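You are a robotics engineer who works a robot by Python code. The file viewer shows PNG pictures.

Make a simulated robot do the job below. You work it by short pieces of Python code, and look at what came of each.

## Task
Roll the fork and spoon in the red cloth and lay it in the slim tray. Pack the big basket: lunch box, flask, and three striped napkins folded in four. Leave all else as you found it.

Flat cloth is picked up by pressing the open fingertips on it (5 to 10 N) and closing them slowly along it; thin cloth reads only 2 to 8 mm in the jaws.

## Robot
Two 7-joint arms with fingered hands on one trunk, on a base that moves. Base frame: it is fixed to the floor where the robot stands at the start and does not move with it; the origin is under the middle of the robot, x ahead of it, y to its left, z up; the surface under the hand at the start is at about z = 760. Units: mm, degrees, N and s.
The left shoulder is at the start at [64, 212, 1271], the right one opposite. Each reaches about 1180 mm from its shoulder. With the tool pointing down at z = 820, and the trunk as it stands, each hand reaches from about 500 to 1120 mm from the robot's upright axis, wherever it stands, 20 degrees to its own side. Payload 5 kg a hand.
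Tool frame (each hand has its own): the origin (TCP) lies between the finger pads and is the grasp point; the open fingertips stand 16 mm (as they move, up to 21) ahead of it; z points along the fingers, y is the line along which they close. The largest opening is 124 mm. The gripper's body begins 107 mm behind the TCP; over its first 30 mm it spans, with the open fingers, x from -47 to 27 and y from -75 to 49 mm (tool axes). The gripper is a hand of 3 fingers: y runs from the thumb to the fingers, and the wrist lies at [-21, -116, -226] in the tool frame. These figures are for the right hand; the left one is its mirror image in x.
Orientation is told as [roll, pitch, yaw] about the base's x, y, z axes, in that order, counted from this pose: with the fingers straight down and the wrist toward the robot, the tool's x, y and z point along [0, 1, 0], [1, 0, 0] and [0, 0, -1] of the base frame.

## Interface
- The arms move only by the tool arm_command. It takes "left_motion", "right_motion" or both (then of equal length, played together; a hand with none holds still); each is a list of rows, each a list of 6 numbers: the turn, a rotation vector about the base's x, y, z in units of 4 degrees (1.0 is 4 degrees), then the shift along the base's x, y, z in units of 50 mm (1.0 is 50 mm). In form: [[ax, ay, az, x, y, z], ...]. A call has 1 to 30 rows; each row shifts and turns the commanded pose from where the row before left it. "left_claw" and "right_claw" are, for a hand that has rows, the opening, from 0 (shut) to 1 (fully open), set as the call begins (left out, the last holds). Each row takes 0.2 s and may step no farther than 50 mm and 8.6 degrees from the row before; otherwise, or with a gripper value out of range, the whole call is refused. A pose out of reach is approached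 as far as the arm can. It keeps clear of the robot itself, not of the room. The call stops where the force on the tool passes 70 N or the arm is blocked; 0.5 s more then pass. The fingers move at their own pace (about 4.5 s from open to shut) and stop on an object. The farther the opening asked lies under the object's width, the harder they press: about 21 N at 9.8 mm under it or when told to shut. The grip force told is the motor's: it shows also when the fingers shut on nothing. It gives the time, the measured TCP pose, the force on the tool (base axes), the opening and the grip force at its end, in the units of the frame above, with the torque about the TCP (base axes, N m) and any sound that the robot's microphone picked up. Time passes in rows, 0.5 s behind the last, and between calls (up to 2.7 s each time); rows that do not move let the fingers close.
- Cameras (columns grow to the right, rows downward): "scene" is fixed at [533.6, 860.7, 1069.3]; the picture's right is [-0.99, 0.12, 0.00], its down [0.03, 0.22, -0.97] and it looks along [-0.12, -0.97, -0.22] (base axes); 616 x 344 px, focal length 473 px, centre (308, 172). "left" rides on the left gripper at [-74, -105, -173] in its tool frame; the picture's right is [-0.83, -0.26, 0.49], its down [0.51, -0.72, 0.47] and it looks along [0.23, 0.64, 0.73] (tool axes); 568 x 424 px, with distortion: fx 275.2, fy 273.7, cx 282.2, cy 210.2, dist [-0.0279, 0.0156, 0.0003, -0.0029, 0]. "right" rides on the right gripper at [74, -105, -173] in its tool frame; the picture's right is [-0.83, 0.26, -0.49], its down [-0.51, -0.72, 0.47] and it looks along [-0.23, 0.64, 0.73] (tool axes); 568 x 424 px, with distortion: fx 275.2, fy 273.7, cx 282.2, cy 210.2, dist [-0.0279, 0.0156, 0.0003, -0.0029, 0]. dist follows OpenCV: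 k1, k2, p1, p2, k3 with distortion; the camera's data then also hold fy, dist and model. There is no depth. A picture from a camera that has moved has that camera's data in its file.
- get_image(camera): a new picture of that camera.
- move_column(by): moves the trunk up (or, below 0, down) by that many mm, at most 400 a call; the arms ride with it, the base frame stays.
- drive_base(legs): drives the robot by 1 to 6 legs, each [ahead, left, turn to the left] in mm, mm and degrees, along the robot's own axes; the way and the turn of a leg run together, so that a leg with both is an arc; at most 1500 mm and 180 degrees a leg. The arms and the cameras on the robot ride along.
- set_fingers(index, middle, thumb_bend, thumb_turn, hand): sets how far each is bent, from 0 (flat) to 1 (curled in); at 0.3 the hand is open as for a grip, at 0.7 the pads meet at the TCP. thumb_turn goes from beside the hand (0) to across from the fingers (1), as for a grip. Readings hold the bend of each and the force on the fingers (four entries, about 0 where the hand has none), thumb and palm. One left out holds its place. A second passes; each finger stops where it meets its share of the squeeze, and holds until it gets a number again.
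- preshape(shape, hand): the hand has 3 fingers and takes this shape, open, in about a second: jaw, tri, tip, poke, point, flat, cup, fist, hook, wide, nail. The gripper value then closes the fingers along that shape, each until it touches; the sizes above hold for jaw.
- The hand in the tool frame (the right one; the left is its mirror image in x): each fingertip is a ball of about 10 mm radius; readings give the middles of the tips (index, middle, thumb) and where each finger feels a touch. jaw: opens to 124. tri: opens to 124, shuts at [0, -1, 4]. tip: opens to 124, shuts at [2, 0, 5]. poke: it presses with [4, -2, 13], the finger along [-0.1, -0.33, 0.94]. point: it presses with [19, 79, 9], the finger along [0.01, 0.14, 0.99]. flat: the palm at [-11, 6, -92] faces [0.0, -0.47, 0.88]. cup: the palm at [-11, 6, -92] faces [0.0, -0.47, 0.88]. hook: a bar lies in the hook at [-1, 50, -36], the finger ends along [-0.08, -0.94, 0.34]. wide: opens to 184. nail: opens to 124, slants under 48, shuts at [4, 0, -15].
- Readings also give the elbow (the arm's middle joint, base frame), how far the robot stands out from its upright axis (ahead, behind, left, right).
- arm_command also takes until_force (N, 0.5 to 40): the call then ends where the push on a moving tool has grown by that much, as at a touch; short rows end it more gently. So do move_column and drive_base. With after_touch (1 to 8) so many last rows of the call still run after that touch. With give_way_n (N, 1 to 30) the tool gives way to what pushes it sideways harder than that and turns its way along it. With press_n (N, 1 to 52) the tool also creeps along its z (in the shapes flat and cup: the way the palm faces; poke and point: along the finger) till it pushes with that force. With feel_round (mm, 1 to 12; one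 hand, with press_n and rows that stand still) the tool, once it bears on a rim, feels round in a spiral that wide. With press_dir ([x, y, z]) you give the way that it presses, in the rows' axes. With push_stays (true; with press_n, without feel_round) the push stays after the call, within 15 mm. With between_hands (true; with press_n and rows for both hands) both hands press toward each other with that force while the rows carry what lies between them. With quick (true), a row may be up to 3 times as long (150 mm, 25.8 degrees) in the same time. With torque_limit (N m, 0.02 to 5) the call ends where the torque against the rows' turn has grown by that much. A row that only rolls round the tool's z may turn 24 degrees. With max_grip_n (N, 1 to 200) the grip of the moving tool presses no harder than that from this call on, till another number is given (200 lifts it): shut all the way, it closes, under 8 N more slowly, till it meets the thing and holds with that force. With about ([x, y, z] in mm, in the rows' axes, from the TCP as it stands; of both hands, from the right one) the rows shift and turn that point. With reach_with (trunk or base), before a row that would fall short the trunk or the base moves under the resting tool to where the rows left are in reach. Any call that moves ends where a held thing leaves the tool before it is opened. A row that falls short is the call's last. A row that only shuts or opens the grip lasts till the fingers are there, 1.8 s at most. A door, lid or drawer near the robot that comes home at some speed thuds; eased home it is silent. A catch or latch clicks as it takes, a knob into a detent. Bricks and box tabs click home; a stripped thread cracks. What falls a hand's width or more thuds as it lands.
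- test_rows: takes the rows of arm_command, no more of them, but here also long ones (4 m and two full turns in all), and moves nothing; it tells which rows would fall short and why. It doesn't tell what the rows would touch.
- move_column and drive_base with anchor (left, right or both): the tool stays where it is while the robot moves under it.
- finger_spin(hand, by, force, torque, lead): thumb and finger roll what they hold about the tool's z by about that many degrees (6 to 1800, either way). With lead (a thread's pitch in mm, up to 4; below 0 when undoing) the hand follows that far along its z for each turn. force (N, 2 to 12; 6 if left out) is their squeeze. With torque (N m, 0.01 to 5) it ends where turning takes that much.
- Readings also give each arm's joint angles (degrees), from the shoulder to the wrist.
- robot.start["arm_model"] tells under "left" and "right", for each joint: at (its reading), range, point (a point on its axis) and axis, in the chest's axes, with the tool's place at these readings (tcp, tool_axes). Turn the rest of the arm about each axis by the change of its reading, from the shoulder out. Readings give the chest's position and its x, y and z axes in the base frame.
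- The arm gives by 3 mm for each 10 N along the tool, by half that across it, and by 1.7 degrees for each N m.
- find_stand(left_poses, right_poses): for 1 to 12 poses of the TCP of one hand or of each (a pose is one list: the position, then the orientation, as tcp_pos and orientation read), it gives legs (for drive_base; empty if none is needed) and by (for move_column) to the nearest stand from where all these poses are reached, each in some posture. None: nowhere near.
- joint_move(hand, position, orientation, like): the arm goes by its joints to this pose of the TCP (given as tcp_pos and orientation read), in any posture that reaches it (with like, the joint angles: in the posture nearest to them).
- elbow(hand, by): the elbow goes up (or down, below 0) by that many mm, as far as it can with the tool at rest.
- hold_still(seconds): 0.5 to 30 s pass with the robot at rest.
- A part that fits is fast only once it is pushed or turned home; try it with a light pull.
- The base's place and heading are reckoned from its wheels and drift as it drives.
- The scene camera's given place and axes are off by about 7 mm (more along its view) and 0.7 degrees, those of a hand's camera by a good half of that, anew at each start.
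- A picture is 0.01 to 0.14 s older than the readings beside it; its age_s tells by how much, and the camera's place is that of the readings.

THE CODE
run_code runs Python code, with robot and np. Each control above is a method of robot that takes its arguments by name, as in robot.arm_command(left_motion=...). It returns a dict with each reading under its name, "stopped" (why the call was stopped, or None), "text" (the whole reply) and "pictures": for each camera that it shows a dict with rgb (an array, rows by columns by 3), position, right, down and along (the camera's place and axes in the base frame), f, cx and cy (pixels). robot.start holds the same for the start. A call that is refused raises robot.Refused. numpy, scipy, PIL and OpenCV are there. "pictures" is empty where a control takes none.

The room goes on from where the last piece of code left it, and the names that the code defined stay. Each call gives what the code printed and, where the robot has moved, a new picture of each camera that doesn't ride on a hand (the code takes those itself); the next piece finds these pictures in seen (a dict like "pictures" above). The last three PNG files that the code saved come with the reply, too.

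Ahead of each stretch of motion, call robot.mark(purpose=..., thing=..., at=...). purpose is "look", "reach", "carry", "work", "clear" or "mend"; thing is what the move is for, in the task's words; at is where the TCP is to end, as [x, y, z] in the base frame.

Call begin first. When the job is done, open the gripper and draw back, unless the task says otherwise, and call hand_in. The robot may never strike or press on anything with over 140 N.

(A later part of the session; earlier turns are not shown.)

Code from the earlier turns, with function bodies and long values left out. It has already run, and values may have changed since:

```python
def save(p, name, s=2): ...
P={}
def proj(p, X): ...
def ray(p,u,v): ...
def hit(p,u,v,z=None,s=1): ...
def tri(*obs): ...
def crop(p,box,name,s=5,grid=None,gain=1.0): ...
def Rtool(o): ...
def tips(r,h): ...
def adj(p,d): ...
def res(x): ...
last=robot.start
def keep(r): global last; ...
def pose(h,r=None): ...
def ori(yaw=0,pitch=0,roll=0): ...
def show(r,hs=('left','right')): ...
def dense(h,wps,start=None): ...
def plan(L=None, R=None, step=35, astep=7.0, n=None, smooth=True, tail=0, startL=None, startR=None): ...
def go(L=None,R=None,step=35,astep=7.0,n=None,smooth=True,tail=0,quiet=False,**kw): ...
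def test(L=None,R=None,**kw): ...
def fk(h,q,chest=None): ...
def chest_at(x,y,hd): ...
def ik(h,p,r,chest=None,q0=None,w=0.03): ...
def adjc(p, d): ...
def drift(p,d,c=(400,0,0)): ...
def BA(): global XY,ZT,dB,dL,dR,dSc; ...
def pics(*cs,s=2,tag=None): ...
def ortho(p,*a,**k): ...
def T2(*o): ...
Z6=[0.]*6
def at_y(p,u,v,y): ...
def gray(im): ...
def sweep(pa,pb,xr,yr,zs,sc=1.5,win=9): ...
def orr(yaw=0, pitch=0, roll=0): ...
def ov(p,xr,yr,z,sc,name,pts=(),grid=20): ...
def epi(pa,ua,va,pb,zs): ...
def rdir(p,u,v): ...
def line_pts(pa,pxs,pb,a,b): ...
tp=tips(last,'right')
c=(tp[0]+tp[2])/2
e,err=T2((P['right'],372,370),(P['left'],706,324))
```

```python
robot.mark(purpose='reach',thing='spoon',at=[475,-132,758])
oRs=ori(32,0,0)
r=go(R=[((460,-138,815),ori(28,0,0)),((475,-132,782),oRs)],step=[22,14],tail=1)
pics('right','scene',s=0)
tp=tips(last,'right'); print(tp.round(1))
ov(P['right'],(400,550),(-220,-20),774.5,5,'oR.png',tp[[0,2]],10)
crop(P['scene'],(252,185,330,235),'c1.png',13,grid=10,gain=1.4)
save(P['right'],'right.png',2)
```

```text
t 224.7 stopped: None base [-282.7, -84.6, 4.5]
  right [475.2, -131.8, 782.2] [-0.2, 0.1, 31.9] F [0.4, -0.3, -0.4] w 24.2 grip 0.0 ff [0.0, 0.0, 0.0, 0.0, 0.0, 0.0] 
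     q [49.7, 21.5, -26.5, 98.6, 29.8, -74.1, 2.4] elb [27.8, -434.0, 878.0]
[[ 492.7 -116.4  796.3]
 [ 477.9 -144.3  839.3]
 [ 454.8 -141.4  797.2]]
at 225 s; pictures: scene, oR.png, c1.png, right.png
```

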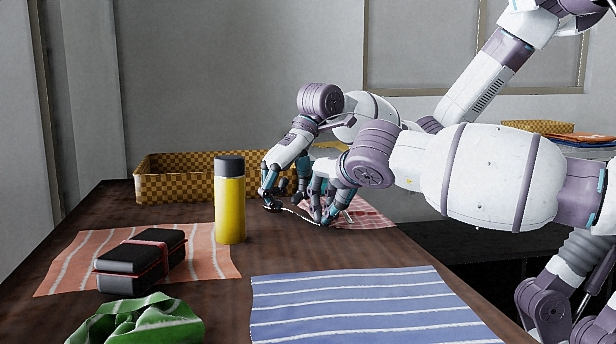

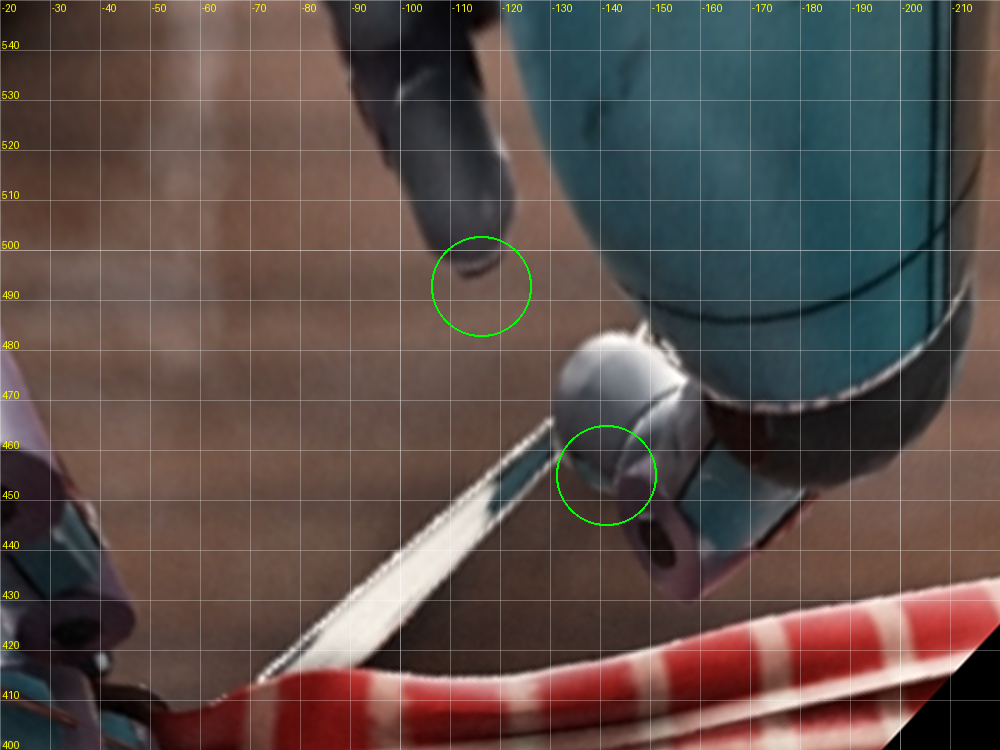

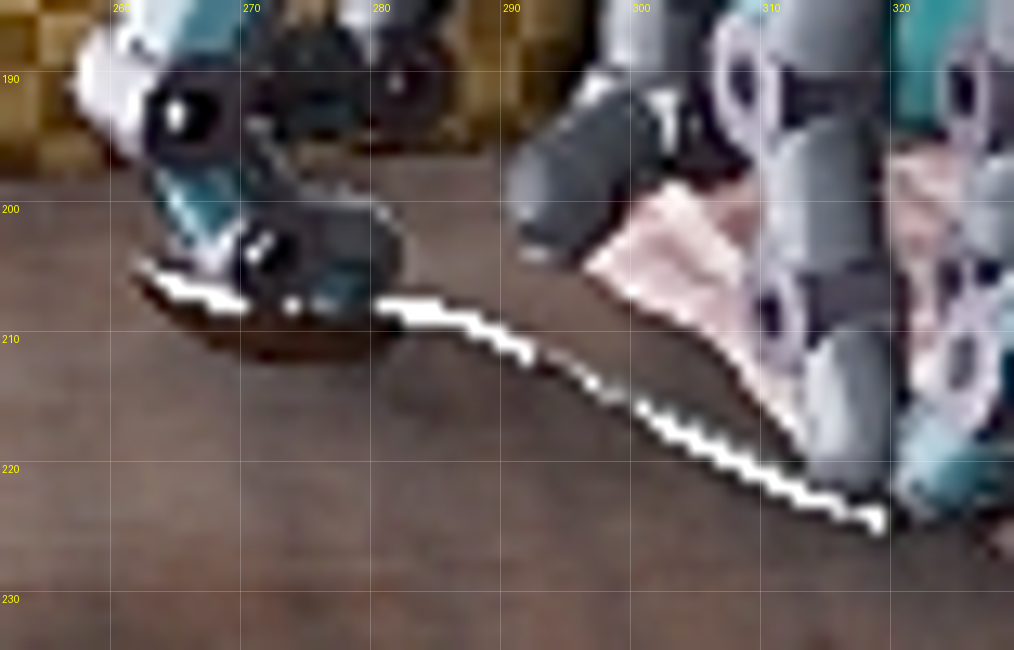

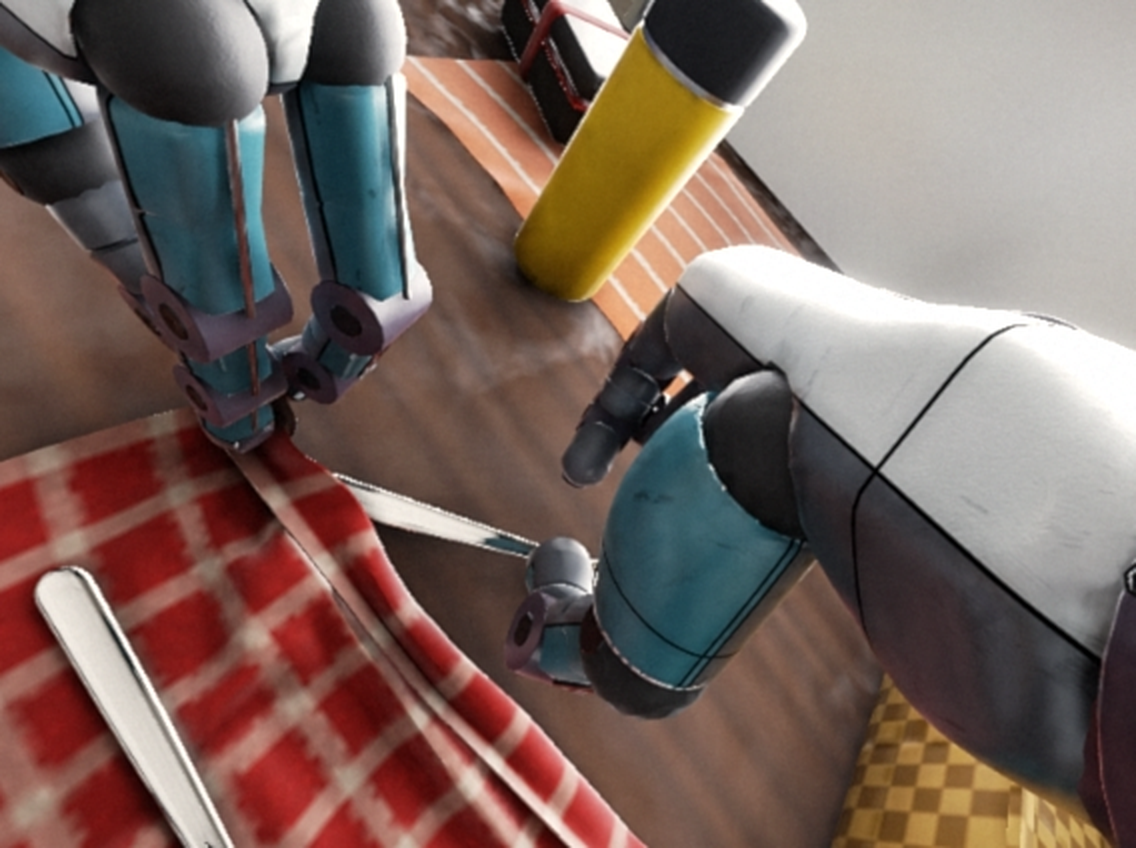

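```python
print('spoon far edge',line_pts(P['right'],[(345,474),(400,494),(470,519),(535,541)],P['scene'],(287,209.5),(313,222.8)).round(1))
print('near edge',[hit(P['right'],u,v,z,2).round(1) for u,v,z in ((400,529,768),(470,544,772),(528,558,775))])
```

```text
spoon far edge [[ 421.   -70.2  764.4]
 [ 433.2  -86.4  767.3]
 [ 449.4 -107.8  771.1]
 [ 465.3 -128.2  775. ]]
near edge [array([426. , -97.9, 768. ]), array([ 443.4, -115.8,  772. ]), array([ 458.7, -131.9,  775. ])]
at 225 s; pictures: none, as the robot has not moved
```

```python
r=go(R=[((468.5,-135,759.2),ori(31,0,0))],step=10,quiet=True)
r=keep(robot.arm_command(right_motion=[Z6]*7,right_claw=0,max_grip_n=7)); show(r,['right'])
if r['right_width']>1.5:
    robot.mark(purpose='carry',thing='spoon',at=[470,-165,785])
    r=go(R=[((472,-143,762),ori(22,0,0)),((472,-160,772),ori(2,0,0)),((466,-168,788),ori(-4,0,0))],step=7,astep=4,tail=1)
pics('left','right','scene',s=2)
```

```text
t 231.2 stopped: None base [-282.7, -84.6, 4.5]
  right [468.4, -135.0, 759.0] [-0.2, 0.0, 31.4] F [0.0, 0.3, -0.2] w 0.0 grip 6.8 ff [4.3, 0.0, 0.0, 0.1, 4.1, 0.0] 
     q [47.8, 21.6, -26.6, 98.1, 28.8, -71.9, 2.5] elb [15.0, -437.1, 871.1]
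at 232 s; pictures: scene, left.png, right.png, scene.png
```

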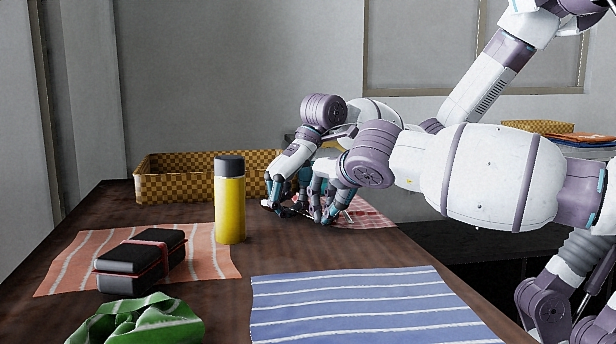

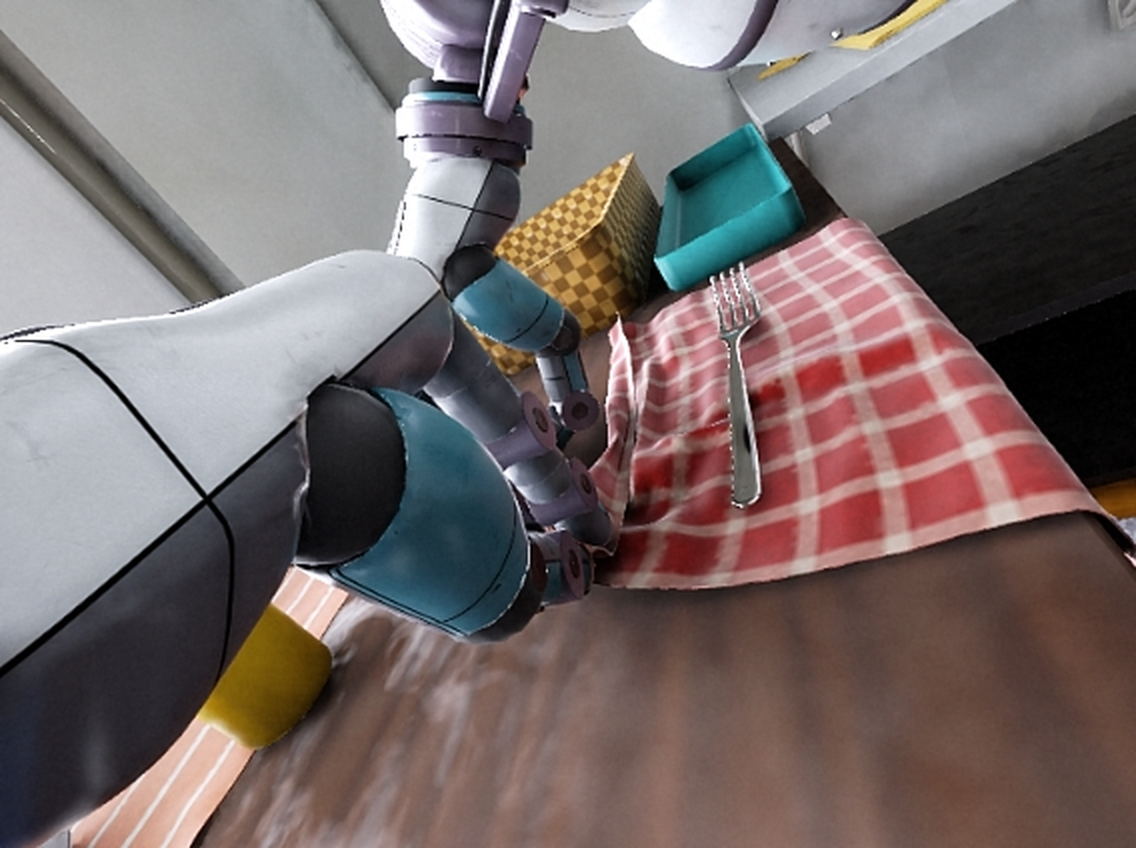

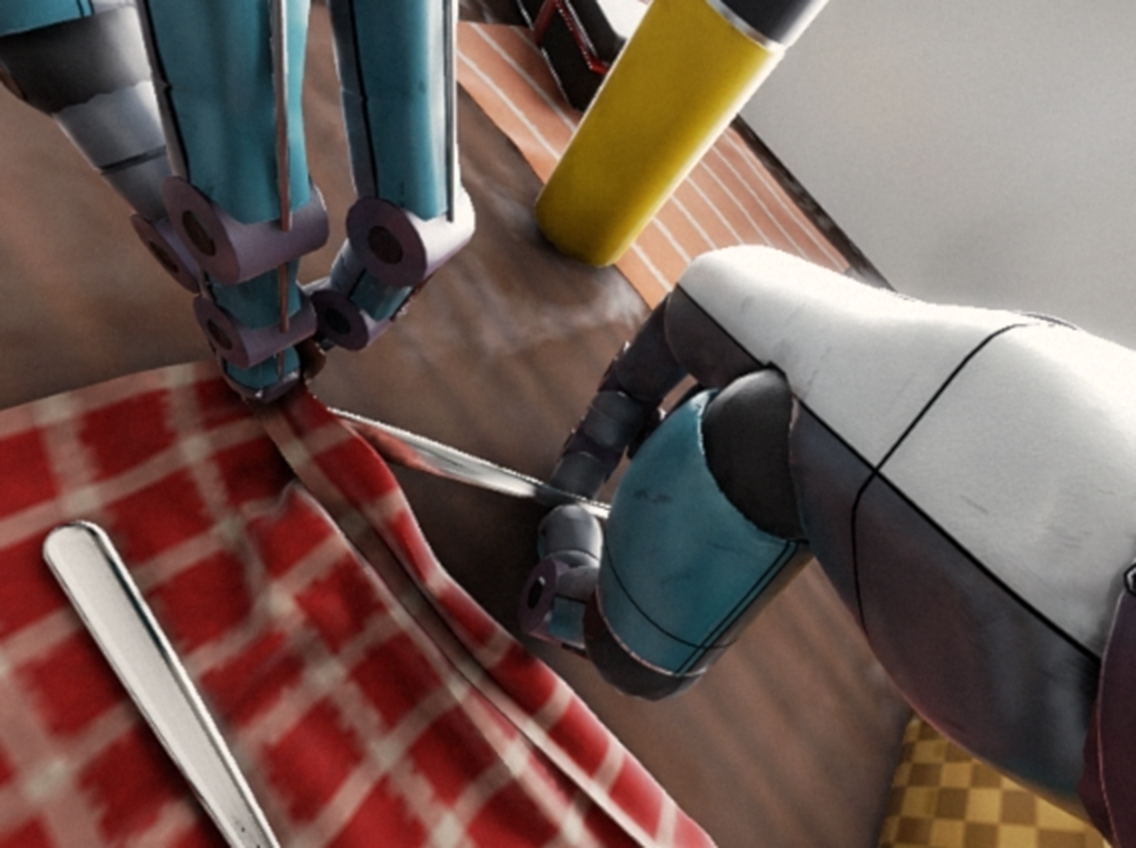

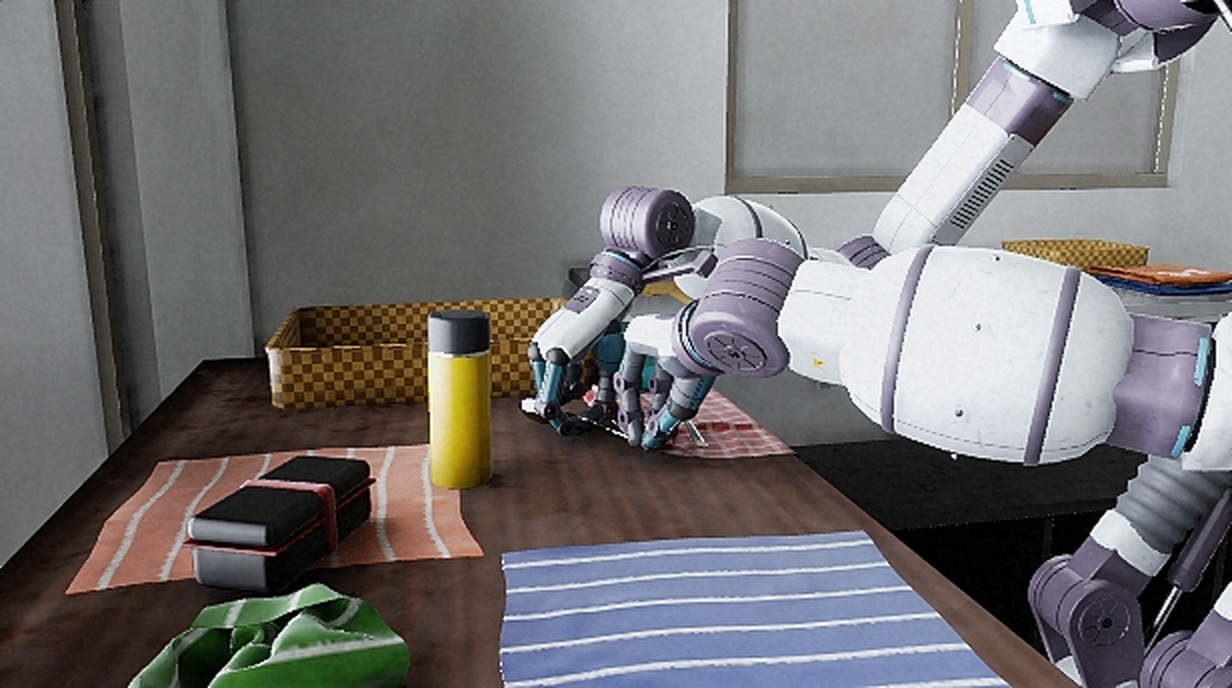

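```python
robot.mark(purpose='carry',thing='spoon',at=[470,-165,785])
r=go(R=[((474,-144,762),ori(22,0,0)),((474,-160,772),ori(4,0,0)),((470,-168,784),ori(-4,0,0))],step=7,astep=4,tail=1)
pics('left','right','scene',s=2)
```

```text
t 234.6 stopped: None base [-282.7, -84.6, 4.5]
  right [470.4, -168.2, 784.3] [0.6, 0.2, -4.3] F [0.0, 0.4, -0.8] w 0.0 grip 3.3 ff [0.0, 0.0, 0.0, 0.0, 0.0, 0.0] 
     q [44.6, 14.6, -21.5, 103.3, 2.7, -84.8, 31.9] elb [-5.0, -384.1, 845.9]
at 236 s; pictures: scene, left.png, right.png, scene.png
```

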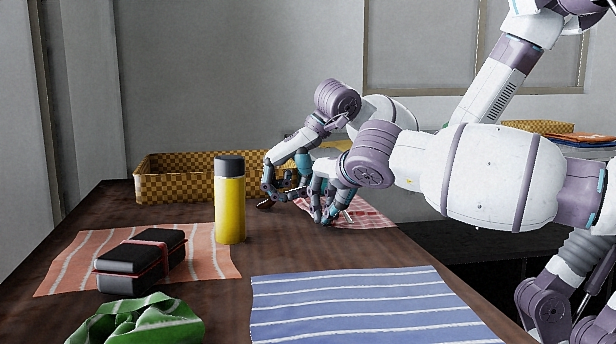

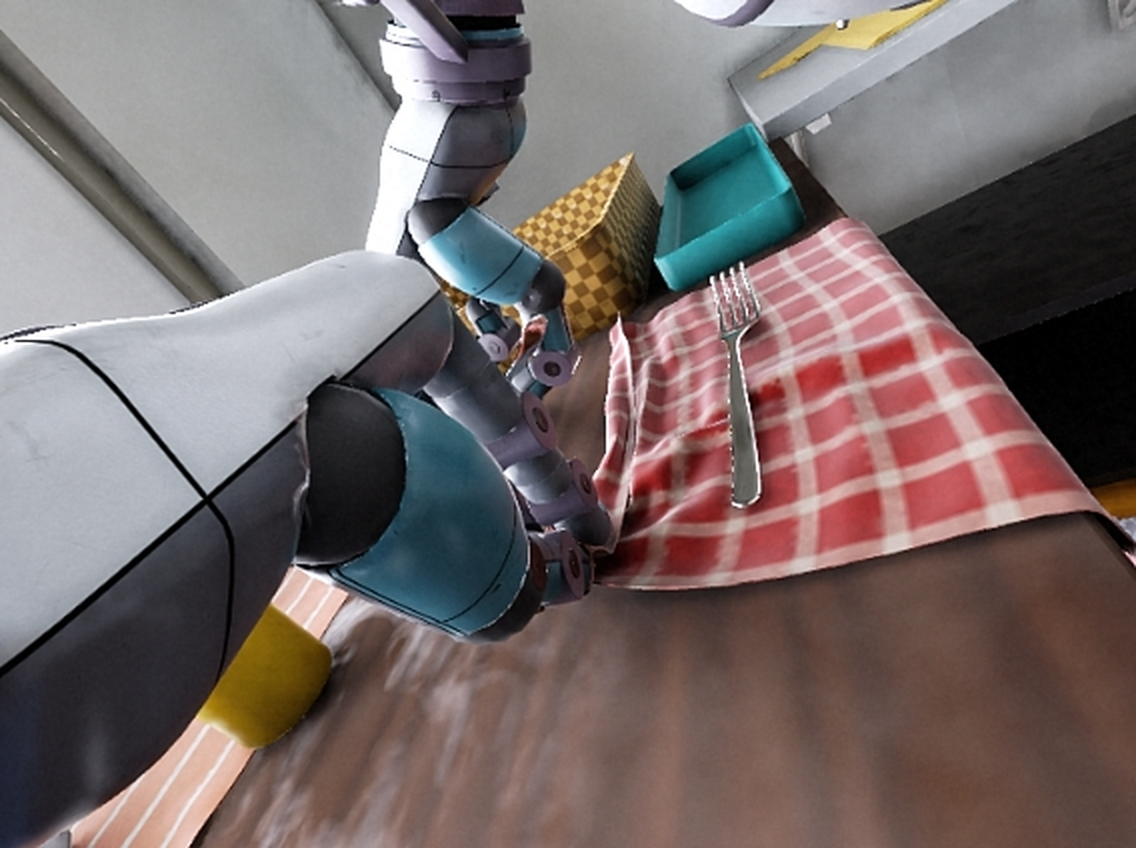

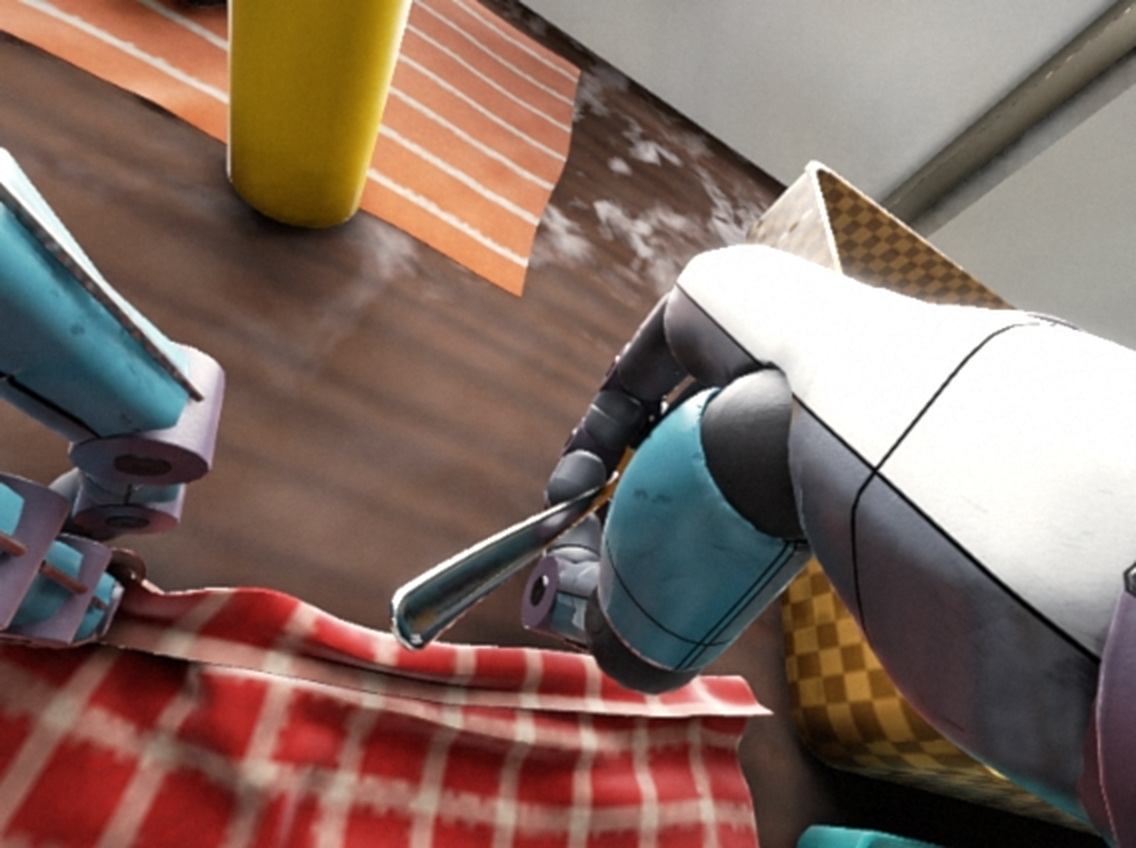

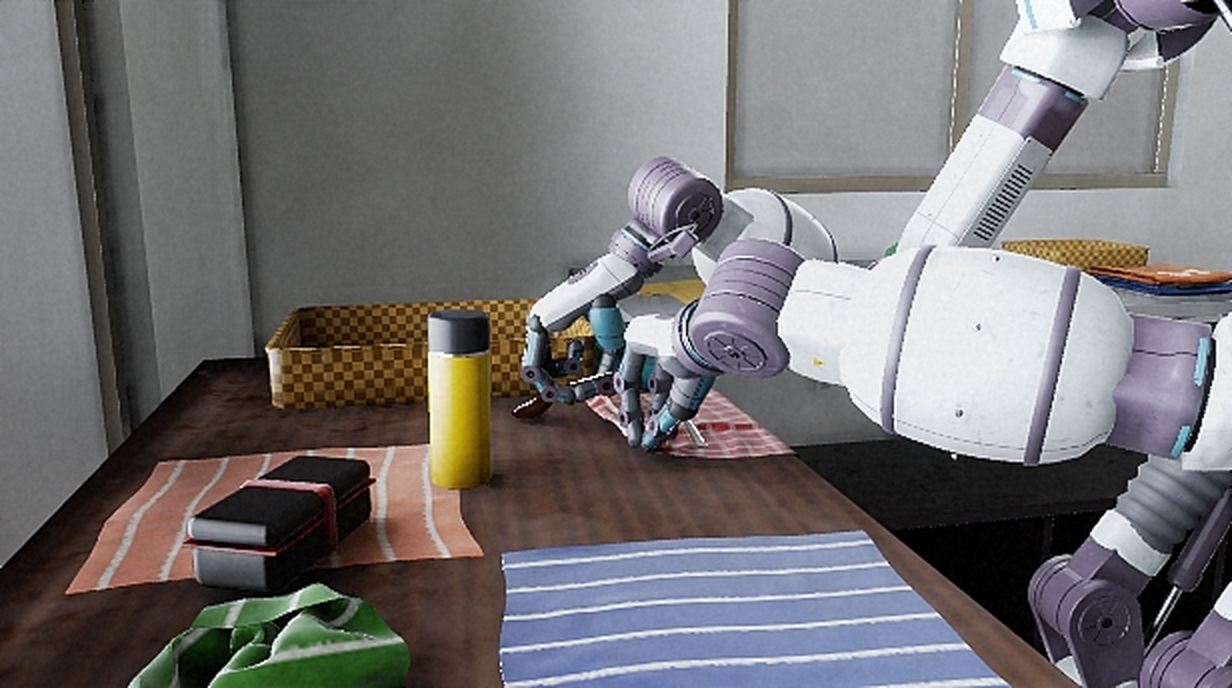

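```python
robot.mark(purpose='mend',thing='spoon',at=[472,-168,764])
r=go(R=[((472,-168,759),ori(12,0,0))],step=8,astep=5,quiet=True)
r=keep(robot.arm_command(right_motion=[Z6,Z6,[0,0,0,0,0,0.05],[0,0,0,0,0,0.05],Z6],right_claw=0.2)); show(r,['right'])
pics('left','right','scene',s=0)
tp=tips(last,'right'); print(tp.round(1))
ov(P['right'],(390,550),(-240,-40),774.5,5,'oR.png',tp[[0,2]],10)
crop(P['scene'],(252,185,330,235),'c1.png',13,grid=10,gain=1.4)
save(P['right'],'right.png',2)
```

```text
t 238.8 stopped: None base [-282.7, -84.6, 4.5]
  right [472.0, -167.7, 763.5] [-0.1, -0.2, 12.0] F [-0.2, 0.1, 0.2] w 25.2 grip 0.1 ff [0.1, 0.0, 0.0, 0.0, 0.0, 0.0] 
     q [44.8, 19.5, -23.3, 101.3, 14.8, -76.3, 19.1] elb [-4.9, -423.1, 856.1]
[[ 494.1 -158.3  778.7]
 [ 471.3 -181.   820.1]
 [ 448.4 -170.   779.9]]
at 239 s; pictures: scene, oR.png, c1.png, right.png
```

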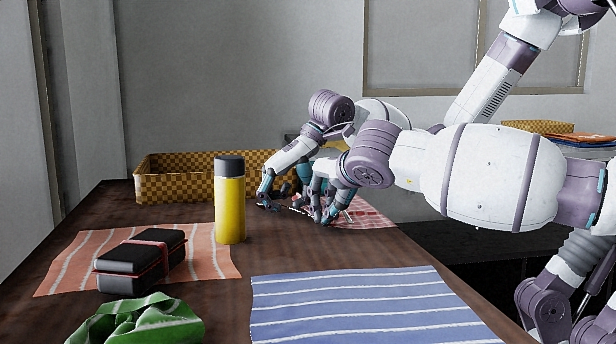

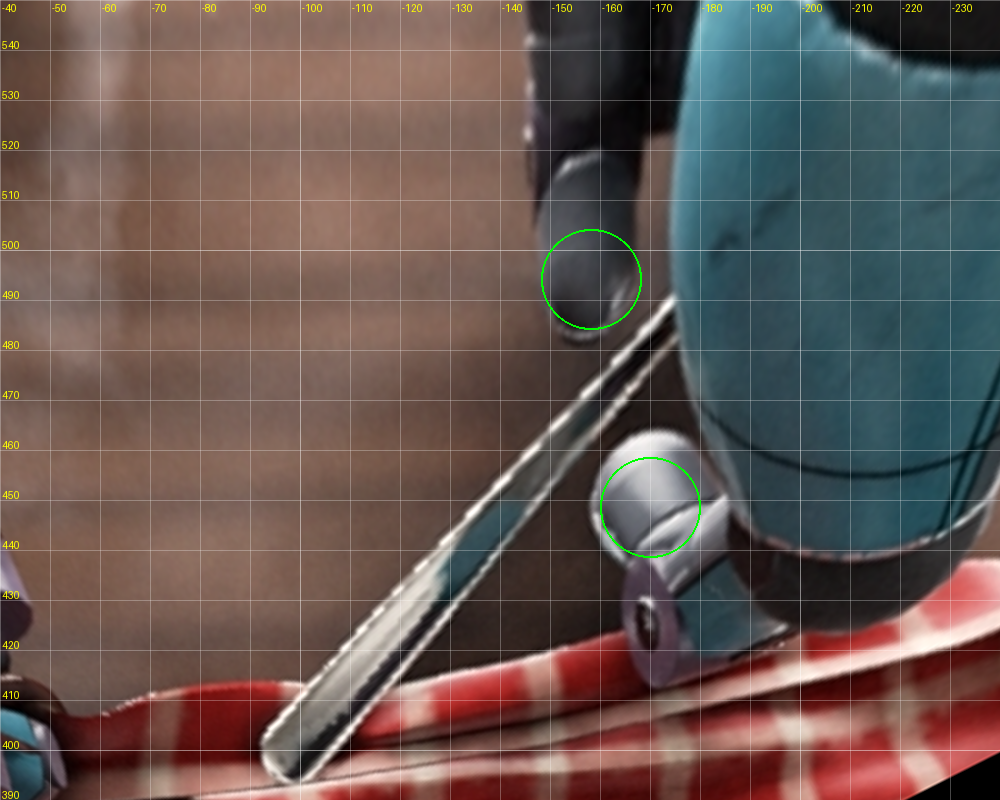

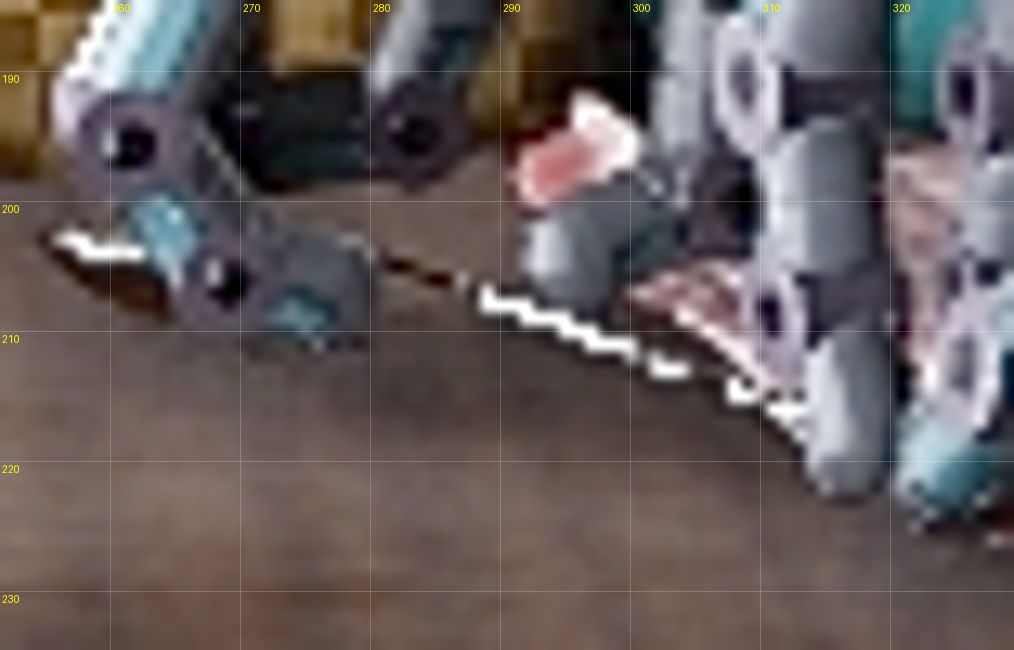

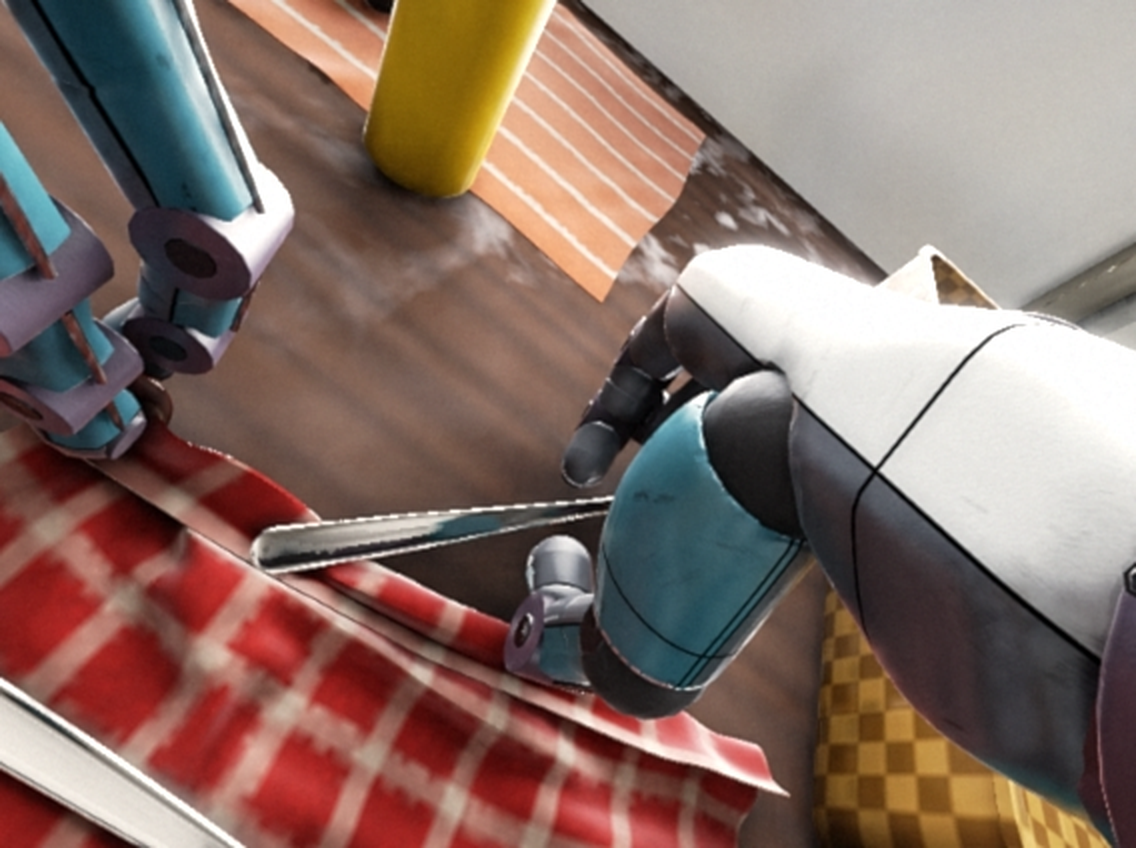

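```python
print('far edge',line_pts(P['right'],[(330,521),(400,514),(470,508),(540,502),(600,497)],P['scene'],(289,207.3),(312,216.0)).round(1))
for q in (tp[0],tp[2]): print(np.round(proj(P['scene'],q),1))
save(P['left'],'left.png',2)
```

```text
far edge [[ 416.8 -102.2  768.7]
 [ 431.2 -116.4  771.2]
 [ 447.  -132.5  773.9]
 [ 464.9 -150.6  776.9]
 [ 482.  -168.1  779.8]]
[276.7 206.4]
[296.6 203.8]
at 239 s; pictures: left.png
```

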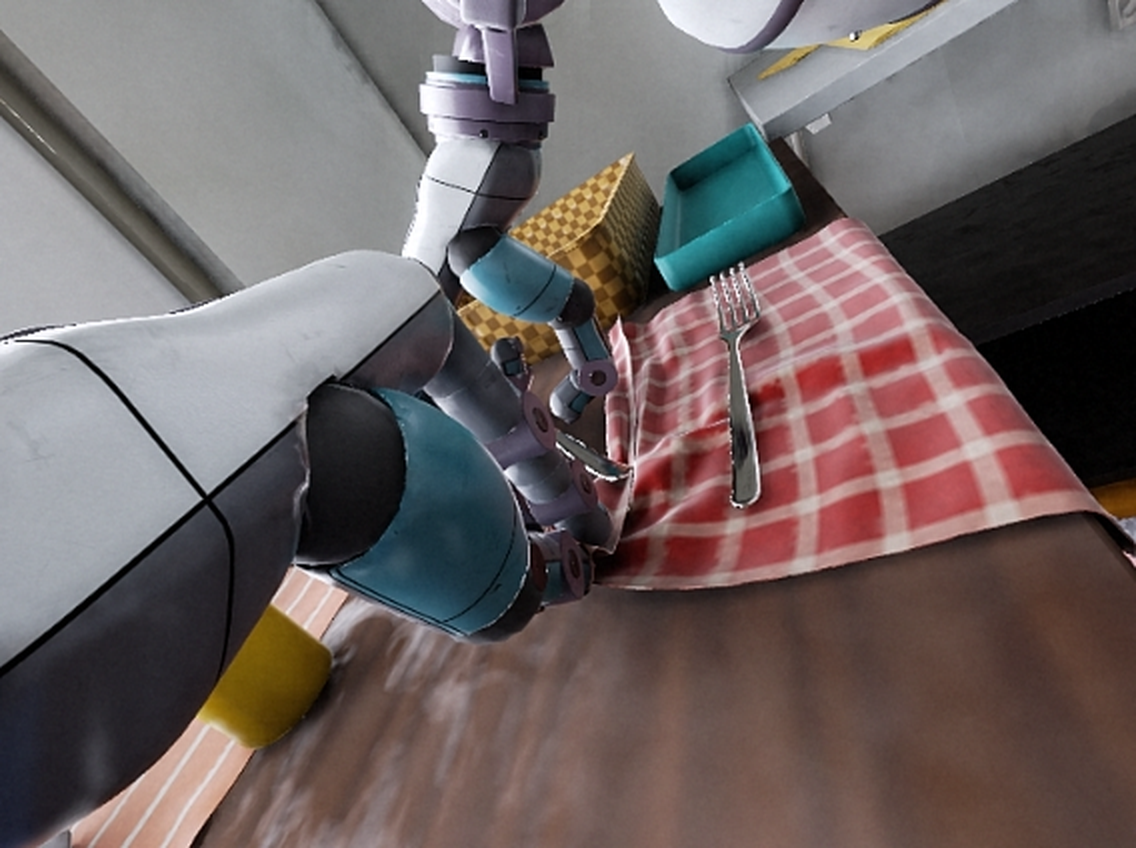

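```python
robot.mark(purpose='reach',thing='spoon',at=[467,-155,764])
r=go(R=[((467,-155.5,764),ori(38,0,0))],step=10,astep=7,quiet=True)
r=keep(robot.arm_command(right_motion=[Z6]*5,right_claw=0,max_grip_n=6)); show(r,['right']); print(tips(r,'right').round(1))
pics('right','scene',s=0)
crop(P['right'],(130,190,330,330),'c2.png',6,gain=1.3)
crop(P['scene'],(252,185,330,235),'c1.png',13,grid=10,gain=1.4)
```

```text
t 242.4 stopped: None base [-282.7, -84.6, 4.5]
  right [467.6, -155.5, 764.9] [-0.1, -0.3, 38.0] F [0.2, 0.7, 0.9] w 0.0 grip 5.1 ff [4.4, 0.1, 0.0, 0.0, 5.5, 0.0] 
     q [48.5, 25.0, -26.4, 97.8, 36.6, -70.7, -4.8] elb [17.9, -463.0, 883.1]
[[ 469.7 -146.2  779.4]
 [ 472.3 -168.8  830.5]
 [ 455.2 -161.4  781.2]]
at 242 s; pictures: scene, c2.png, c1.png
```

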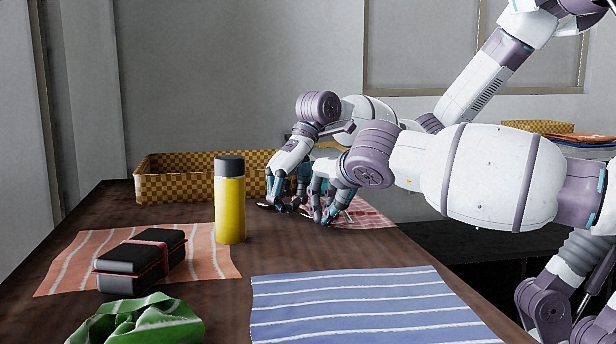

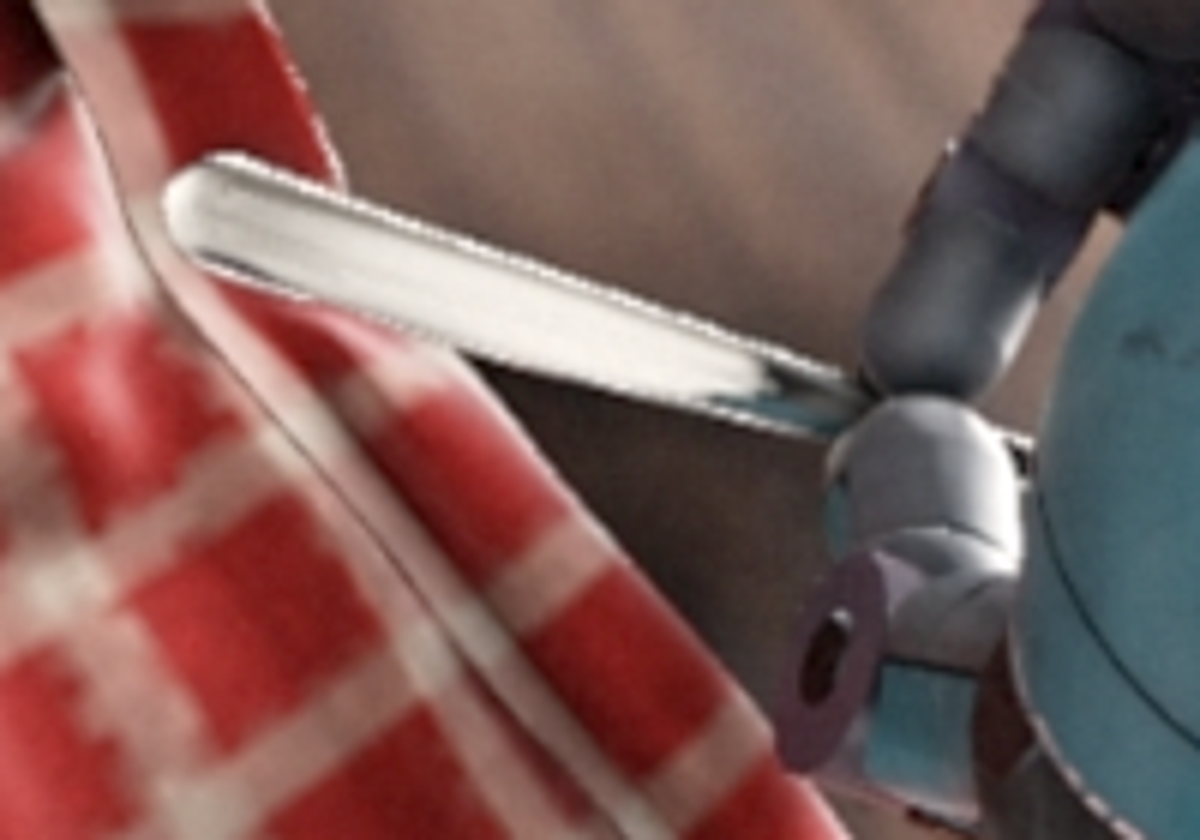

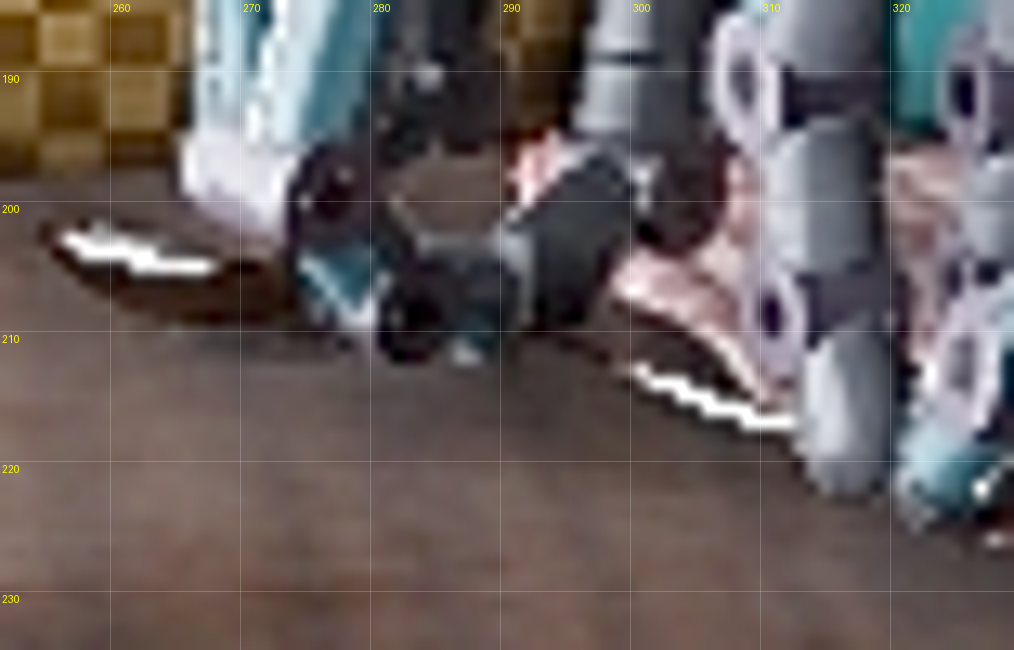

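```python
robot.mark(purpose='carry',thing='spoon',at=[467,-156,773])
r=go(R=[((467.6,-156,773),ori(36,0,0))],step=4,tail=1)
pics('right','scene',s=0)
crop(P['right'],(130,190,330,330),'c2.png',6,gain=1.3)
crop(P['scene'],(252,185,330,235),'c1.png',13,grid=10,gain=1.4)
```

```text
t 243.4 stopped: None base [-282.7, -84.6, 4.5]
  right [467.0, -156.2, 771.9] [-0.2, 0.3, 36.0] F [0.3, 0.1, 0.3] w 0.0 grip 4.9 ff [4.6, 0.0, 0.0, 0.0, 9.1, 0.0] 
     q [48.7, 24.8, -26.3, 98.7, 35.1, -72.2, -2.4] elb [20.0, -461.0, 883.0]
at 243 s; pictures: scene, c2.png, c1.png
```

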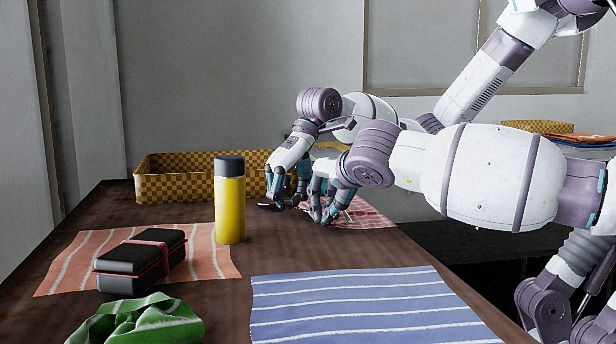

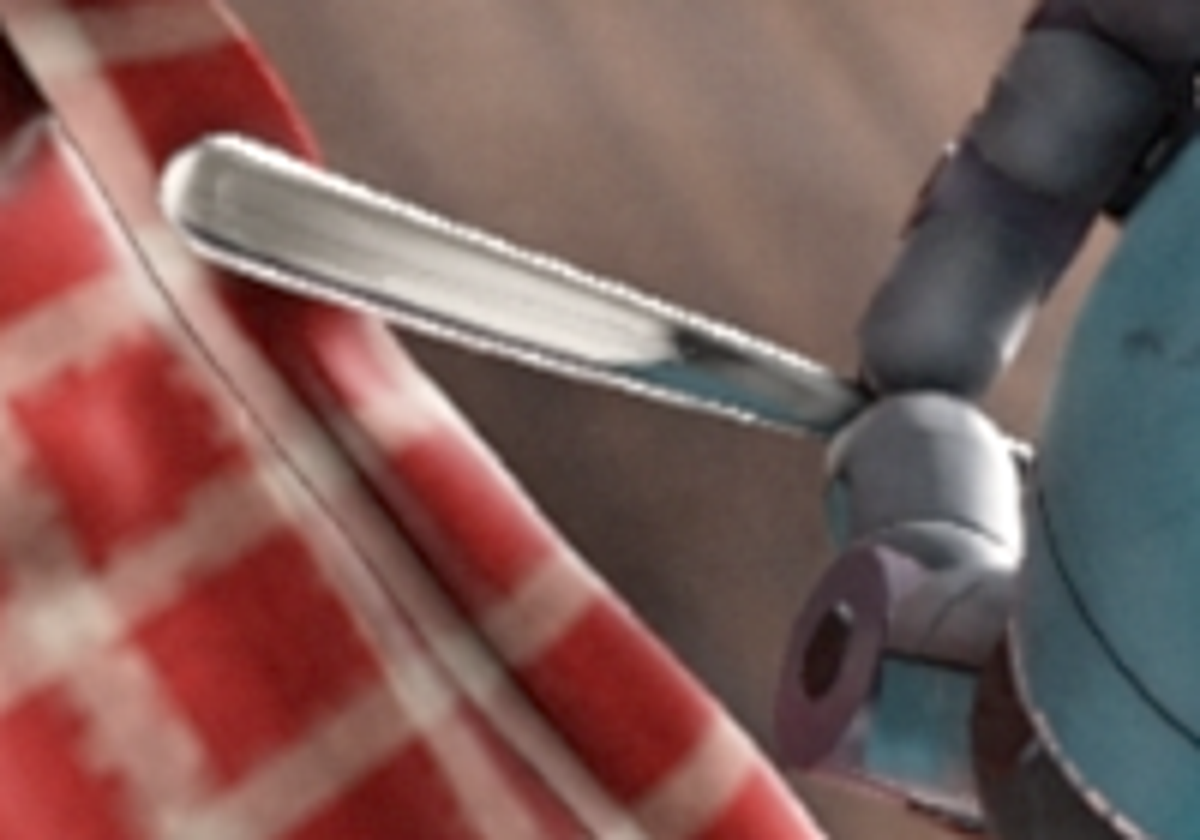

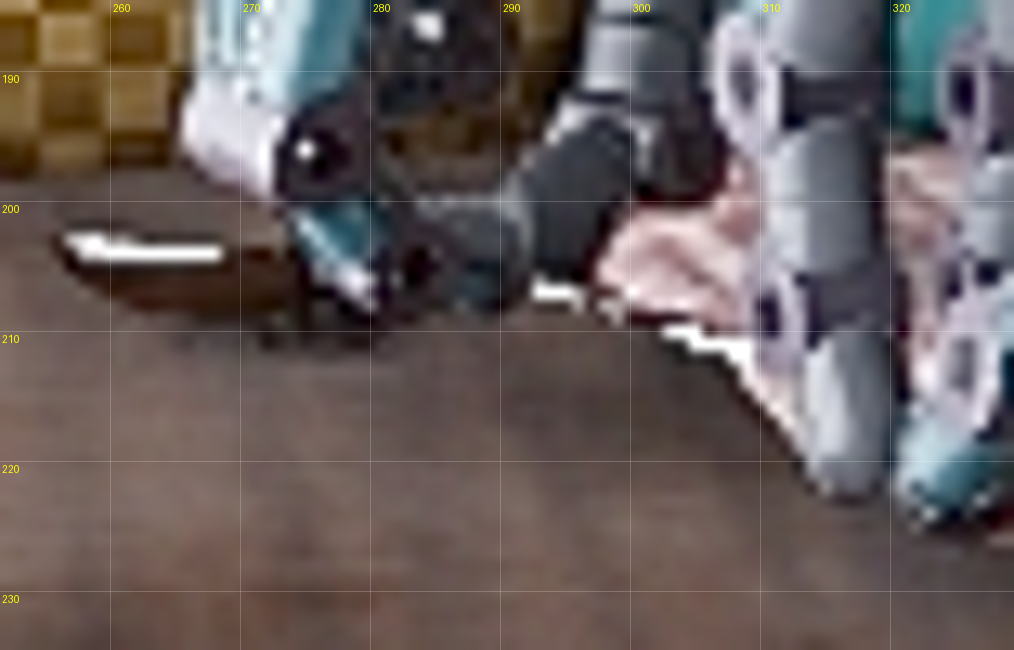

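```python
robot.mark(purpose='carry',thing='spoon',at=[349,-157,785])
r=go(R=[((466,-162,792),ori(24,0,0)),((440,-174,808),ori(6,0,0)),((385,-174,808),ori(-3,0,0)),((350,-158,788),ori(-5,0,0))],step=[9,14,16,12],astep=6,tail=1)
pics('left','right','scene',s=2)
```

```text
t 246.4 stopped: None base [-282.6, -84.6, 4.5]
  right [350.1, -158.4, 789.1] [0.2, -0.1, -4.8] F [-0.1, 0.0, -0.2] w 0.0 grip 5.0 ff [5.3, 0.0, 0.0, 0.0, 10.9, 0.0] 
     q [34.4, 18.1, -25.1, 120.0, -1.2, -91.1, 38.0] elb [-82.8, -417.0, 825.0]
at 247 s; pictures: scene, left.png, right.png, scene.png
```

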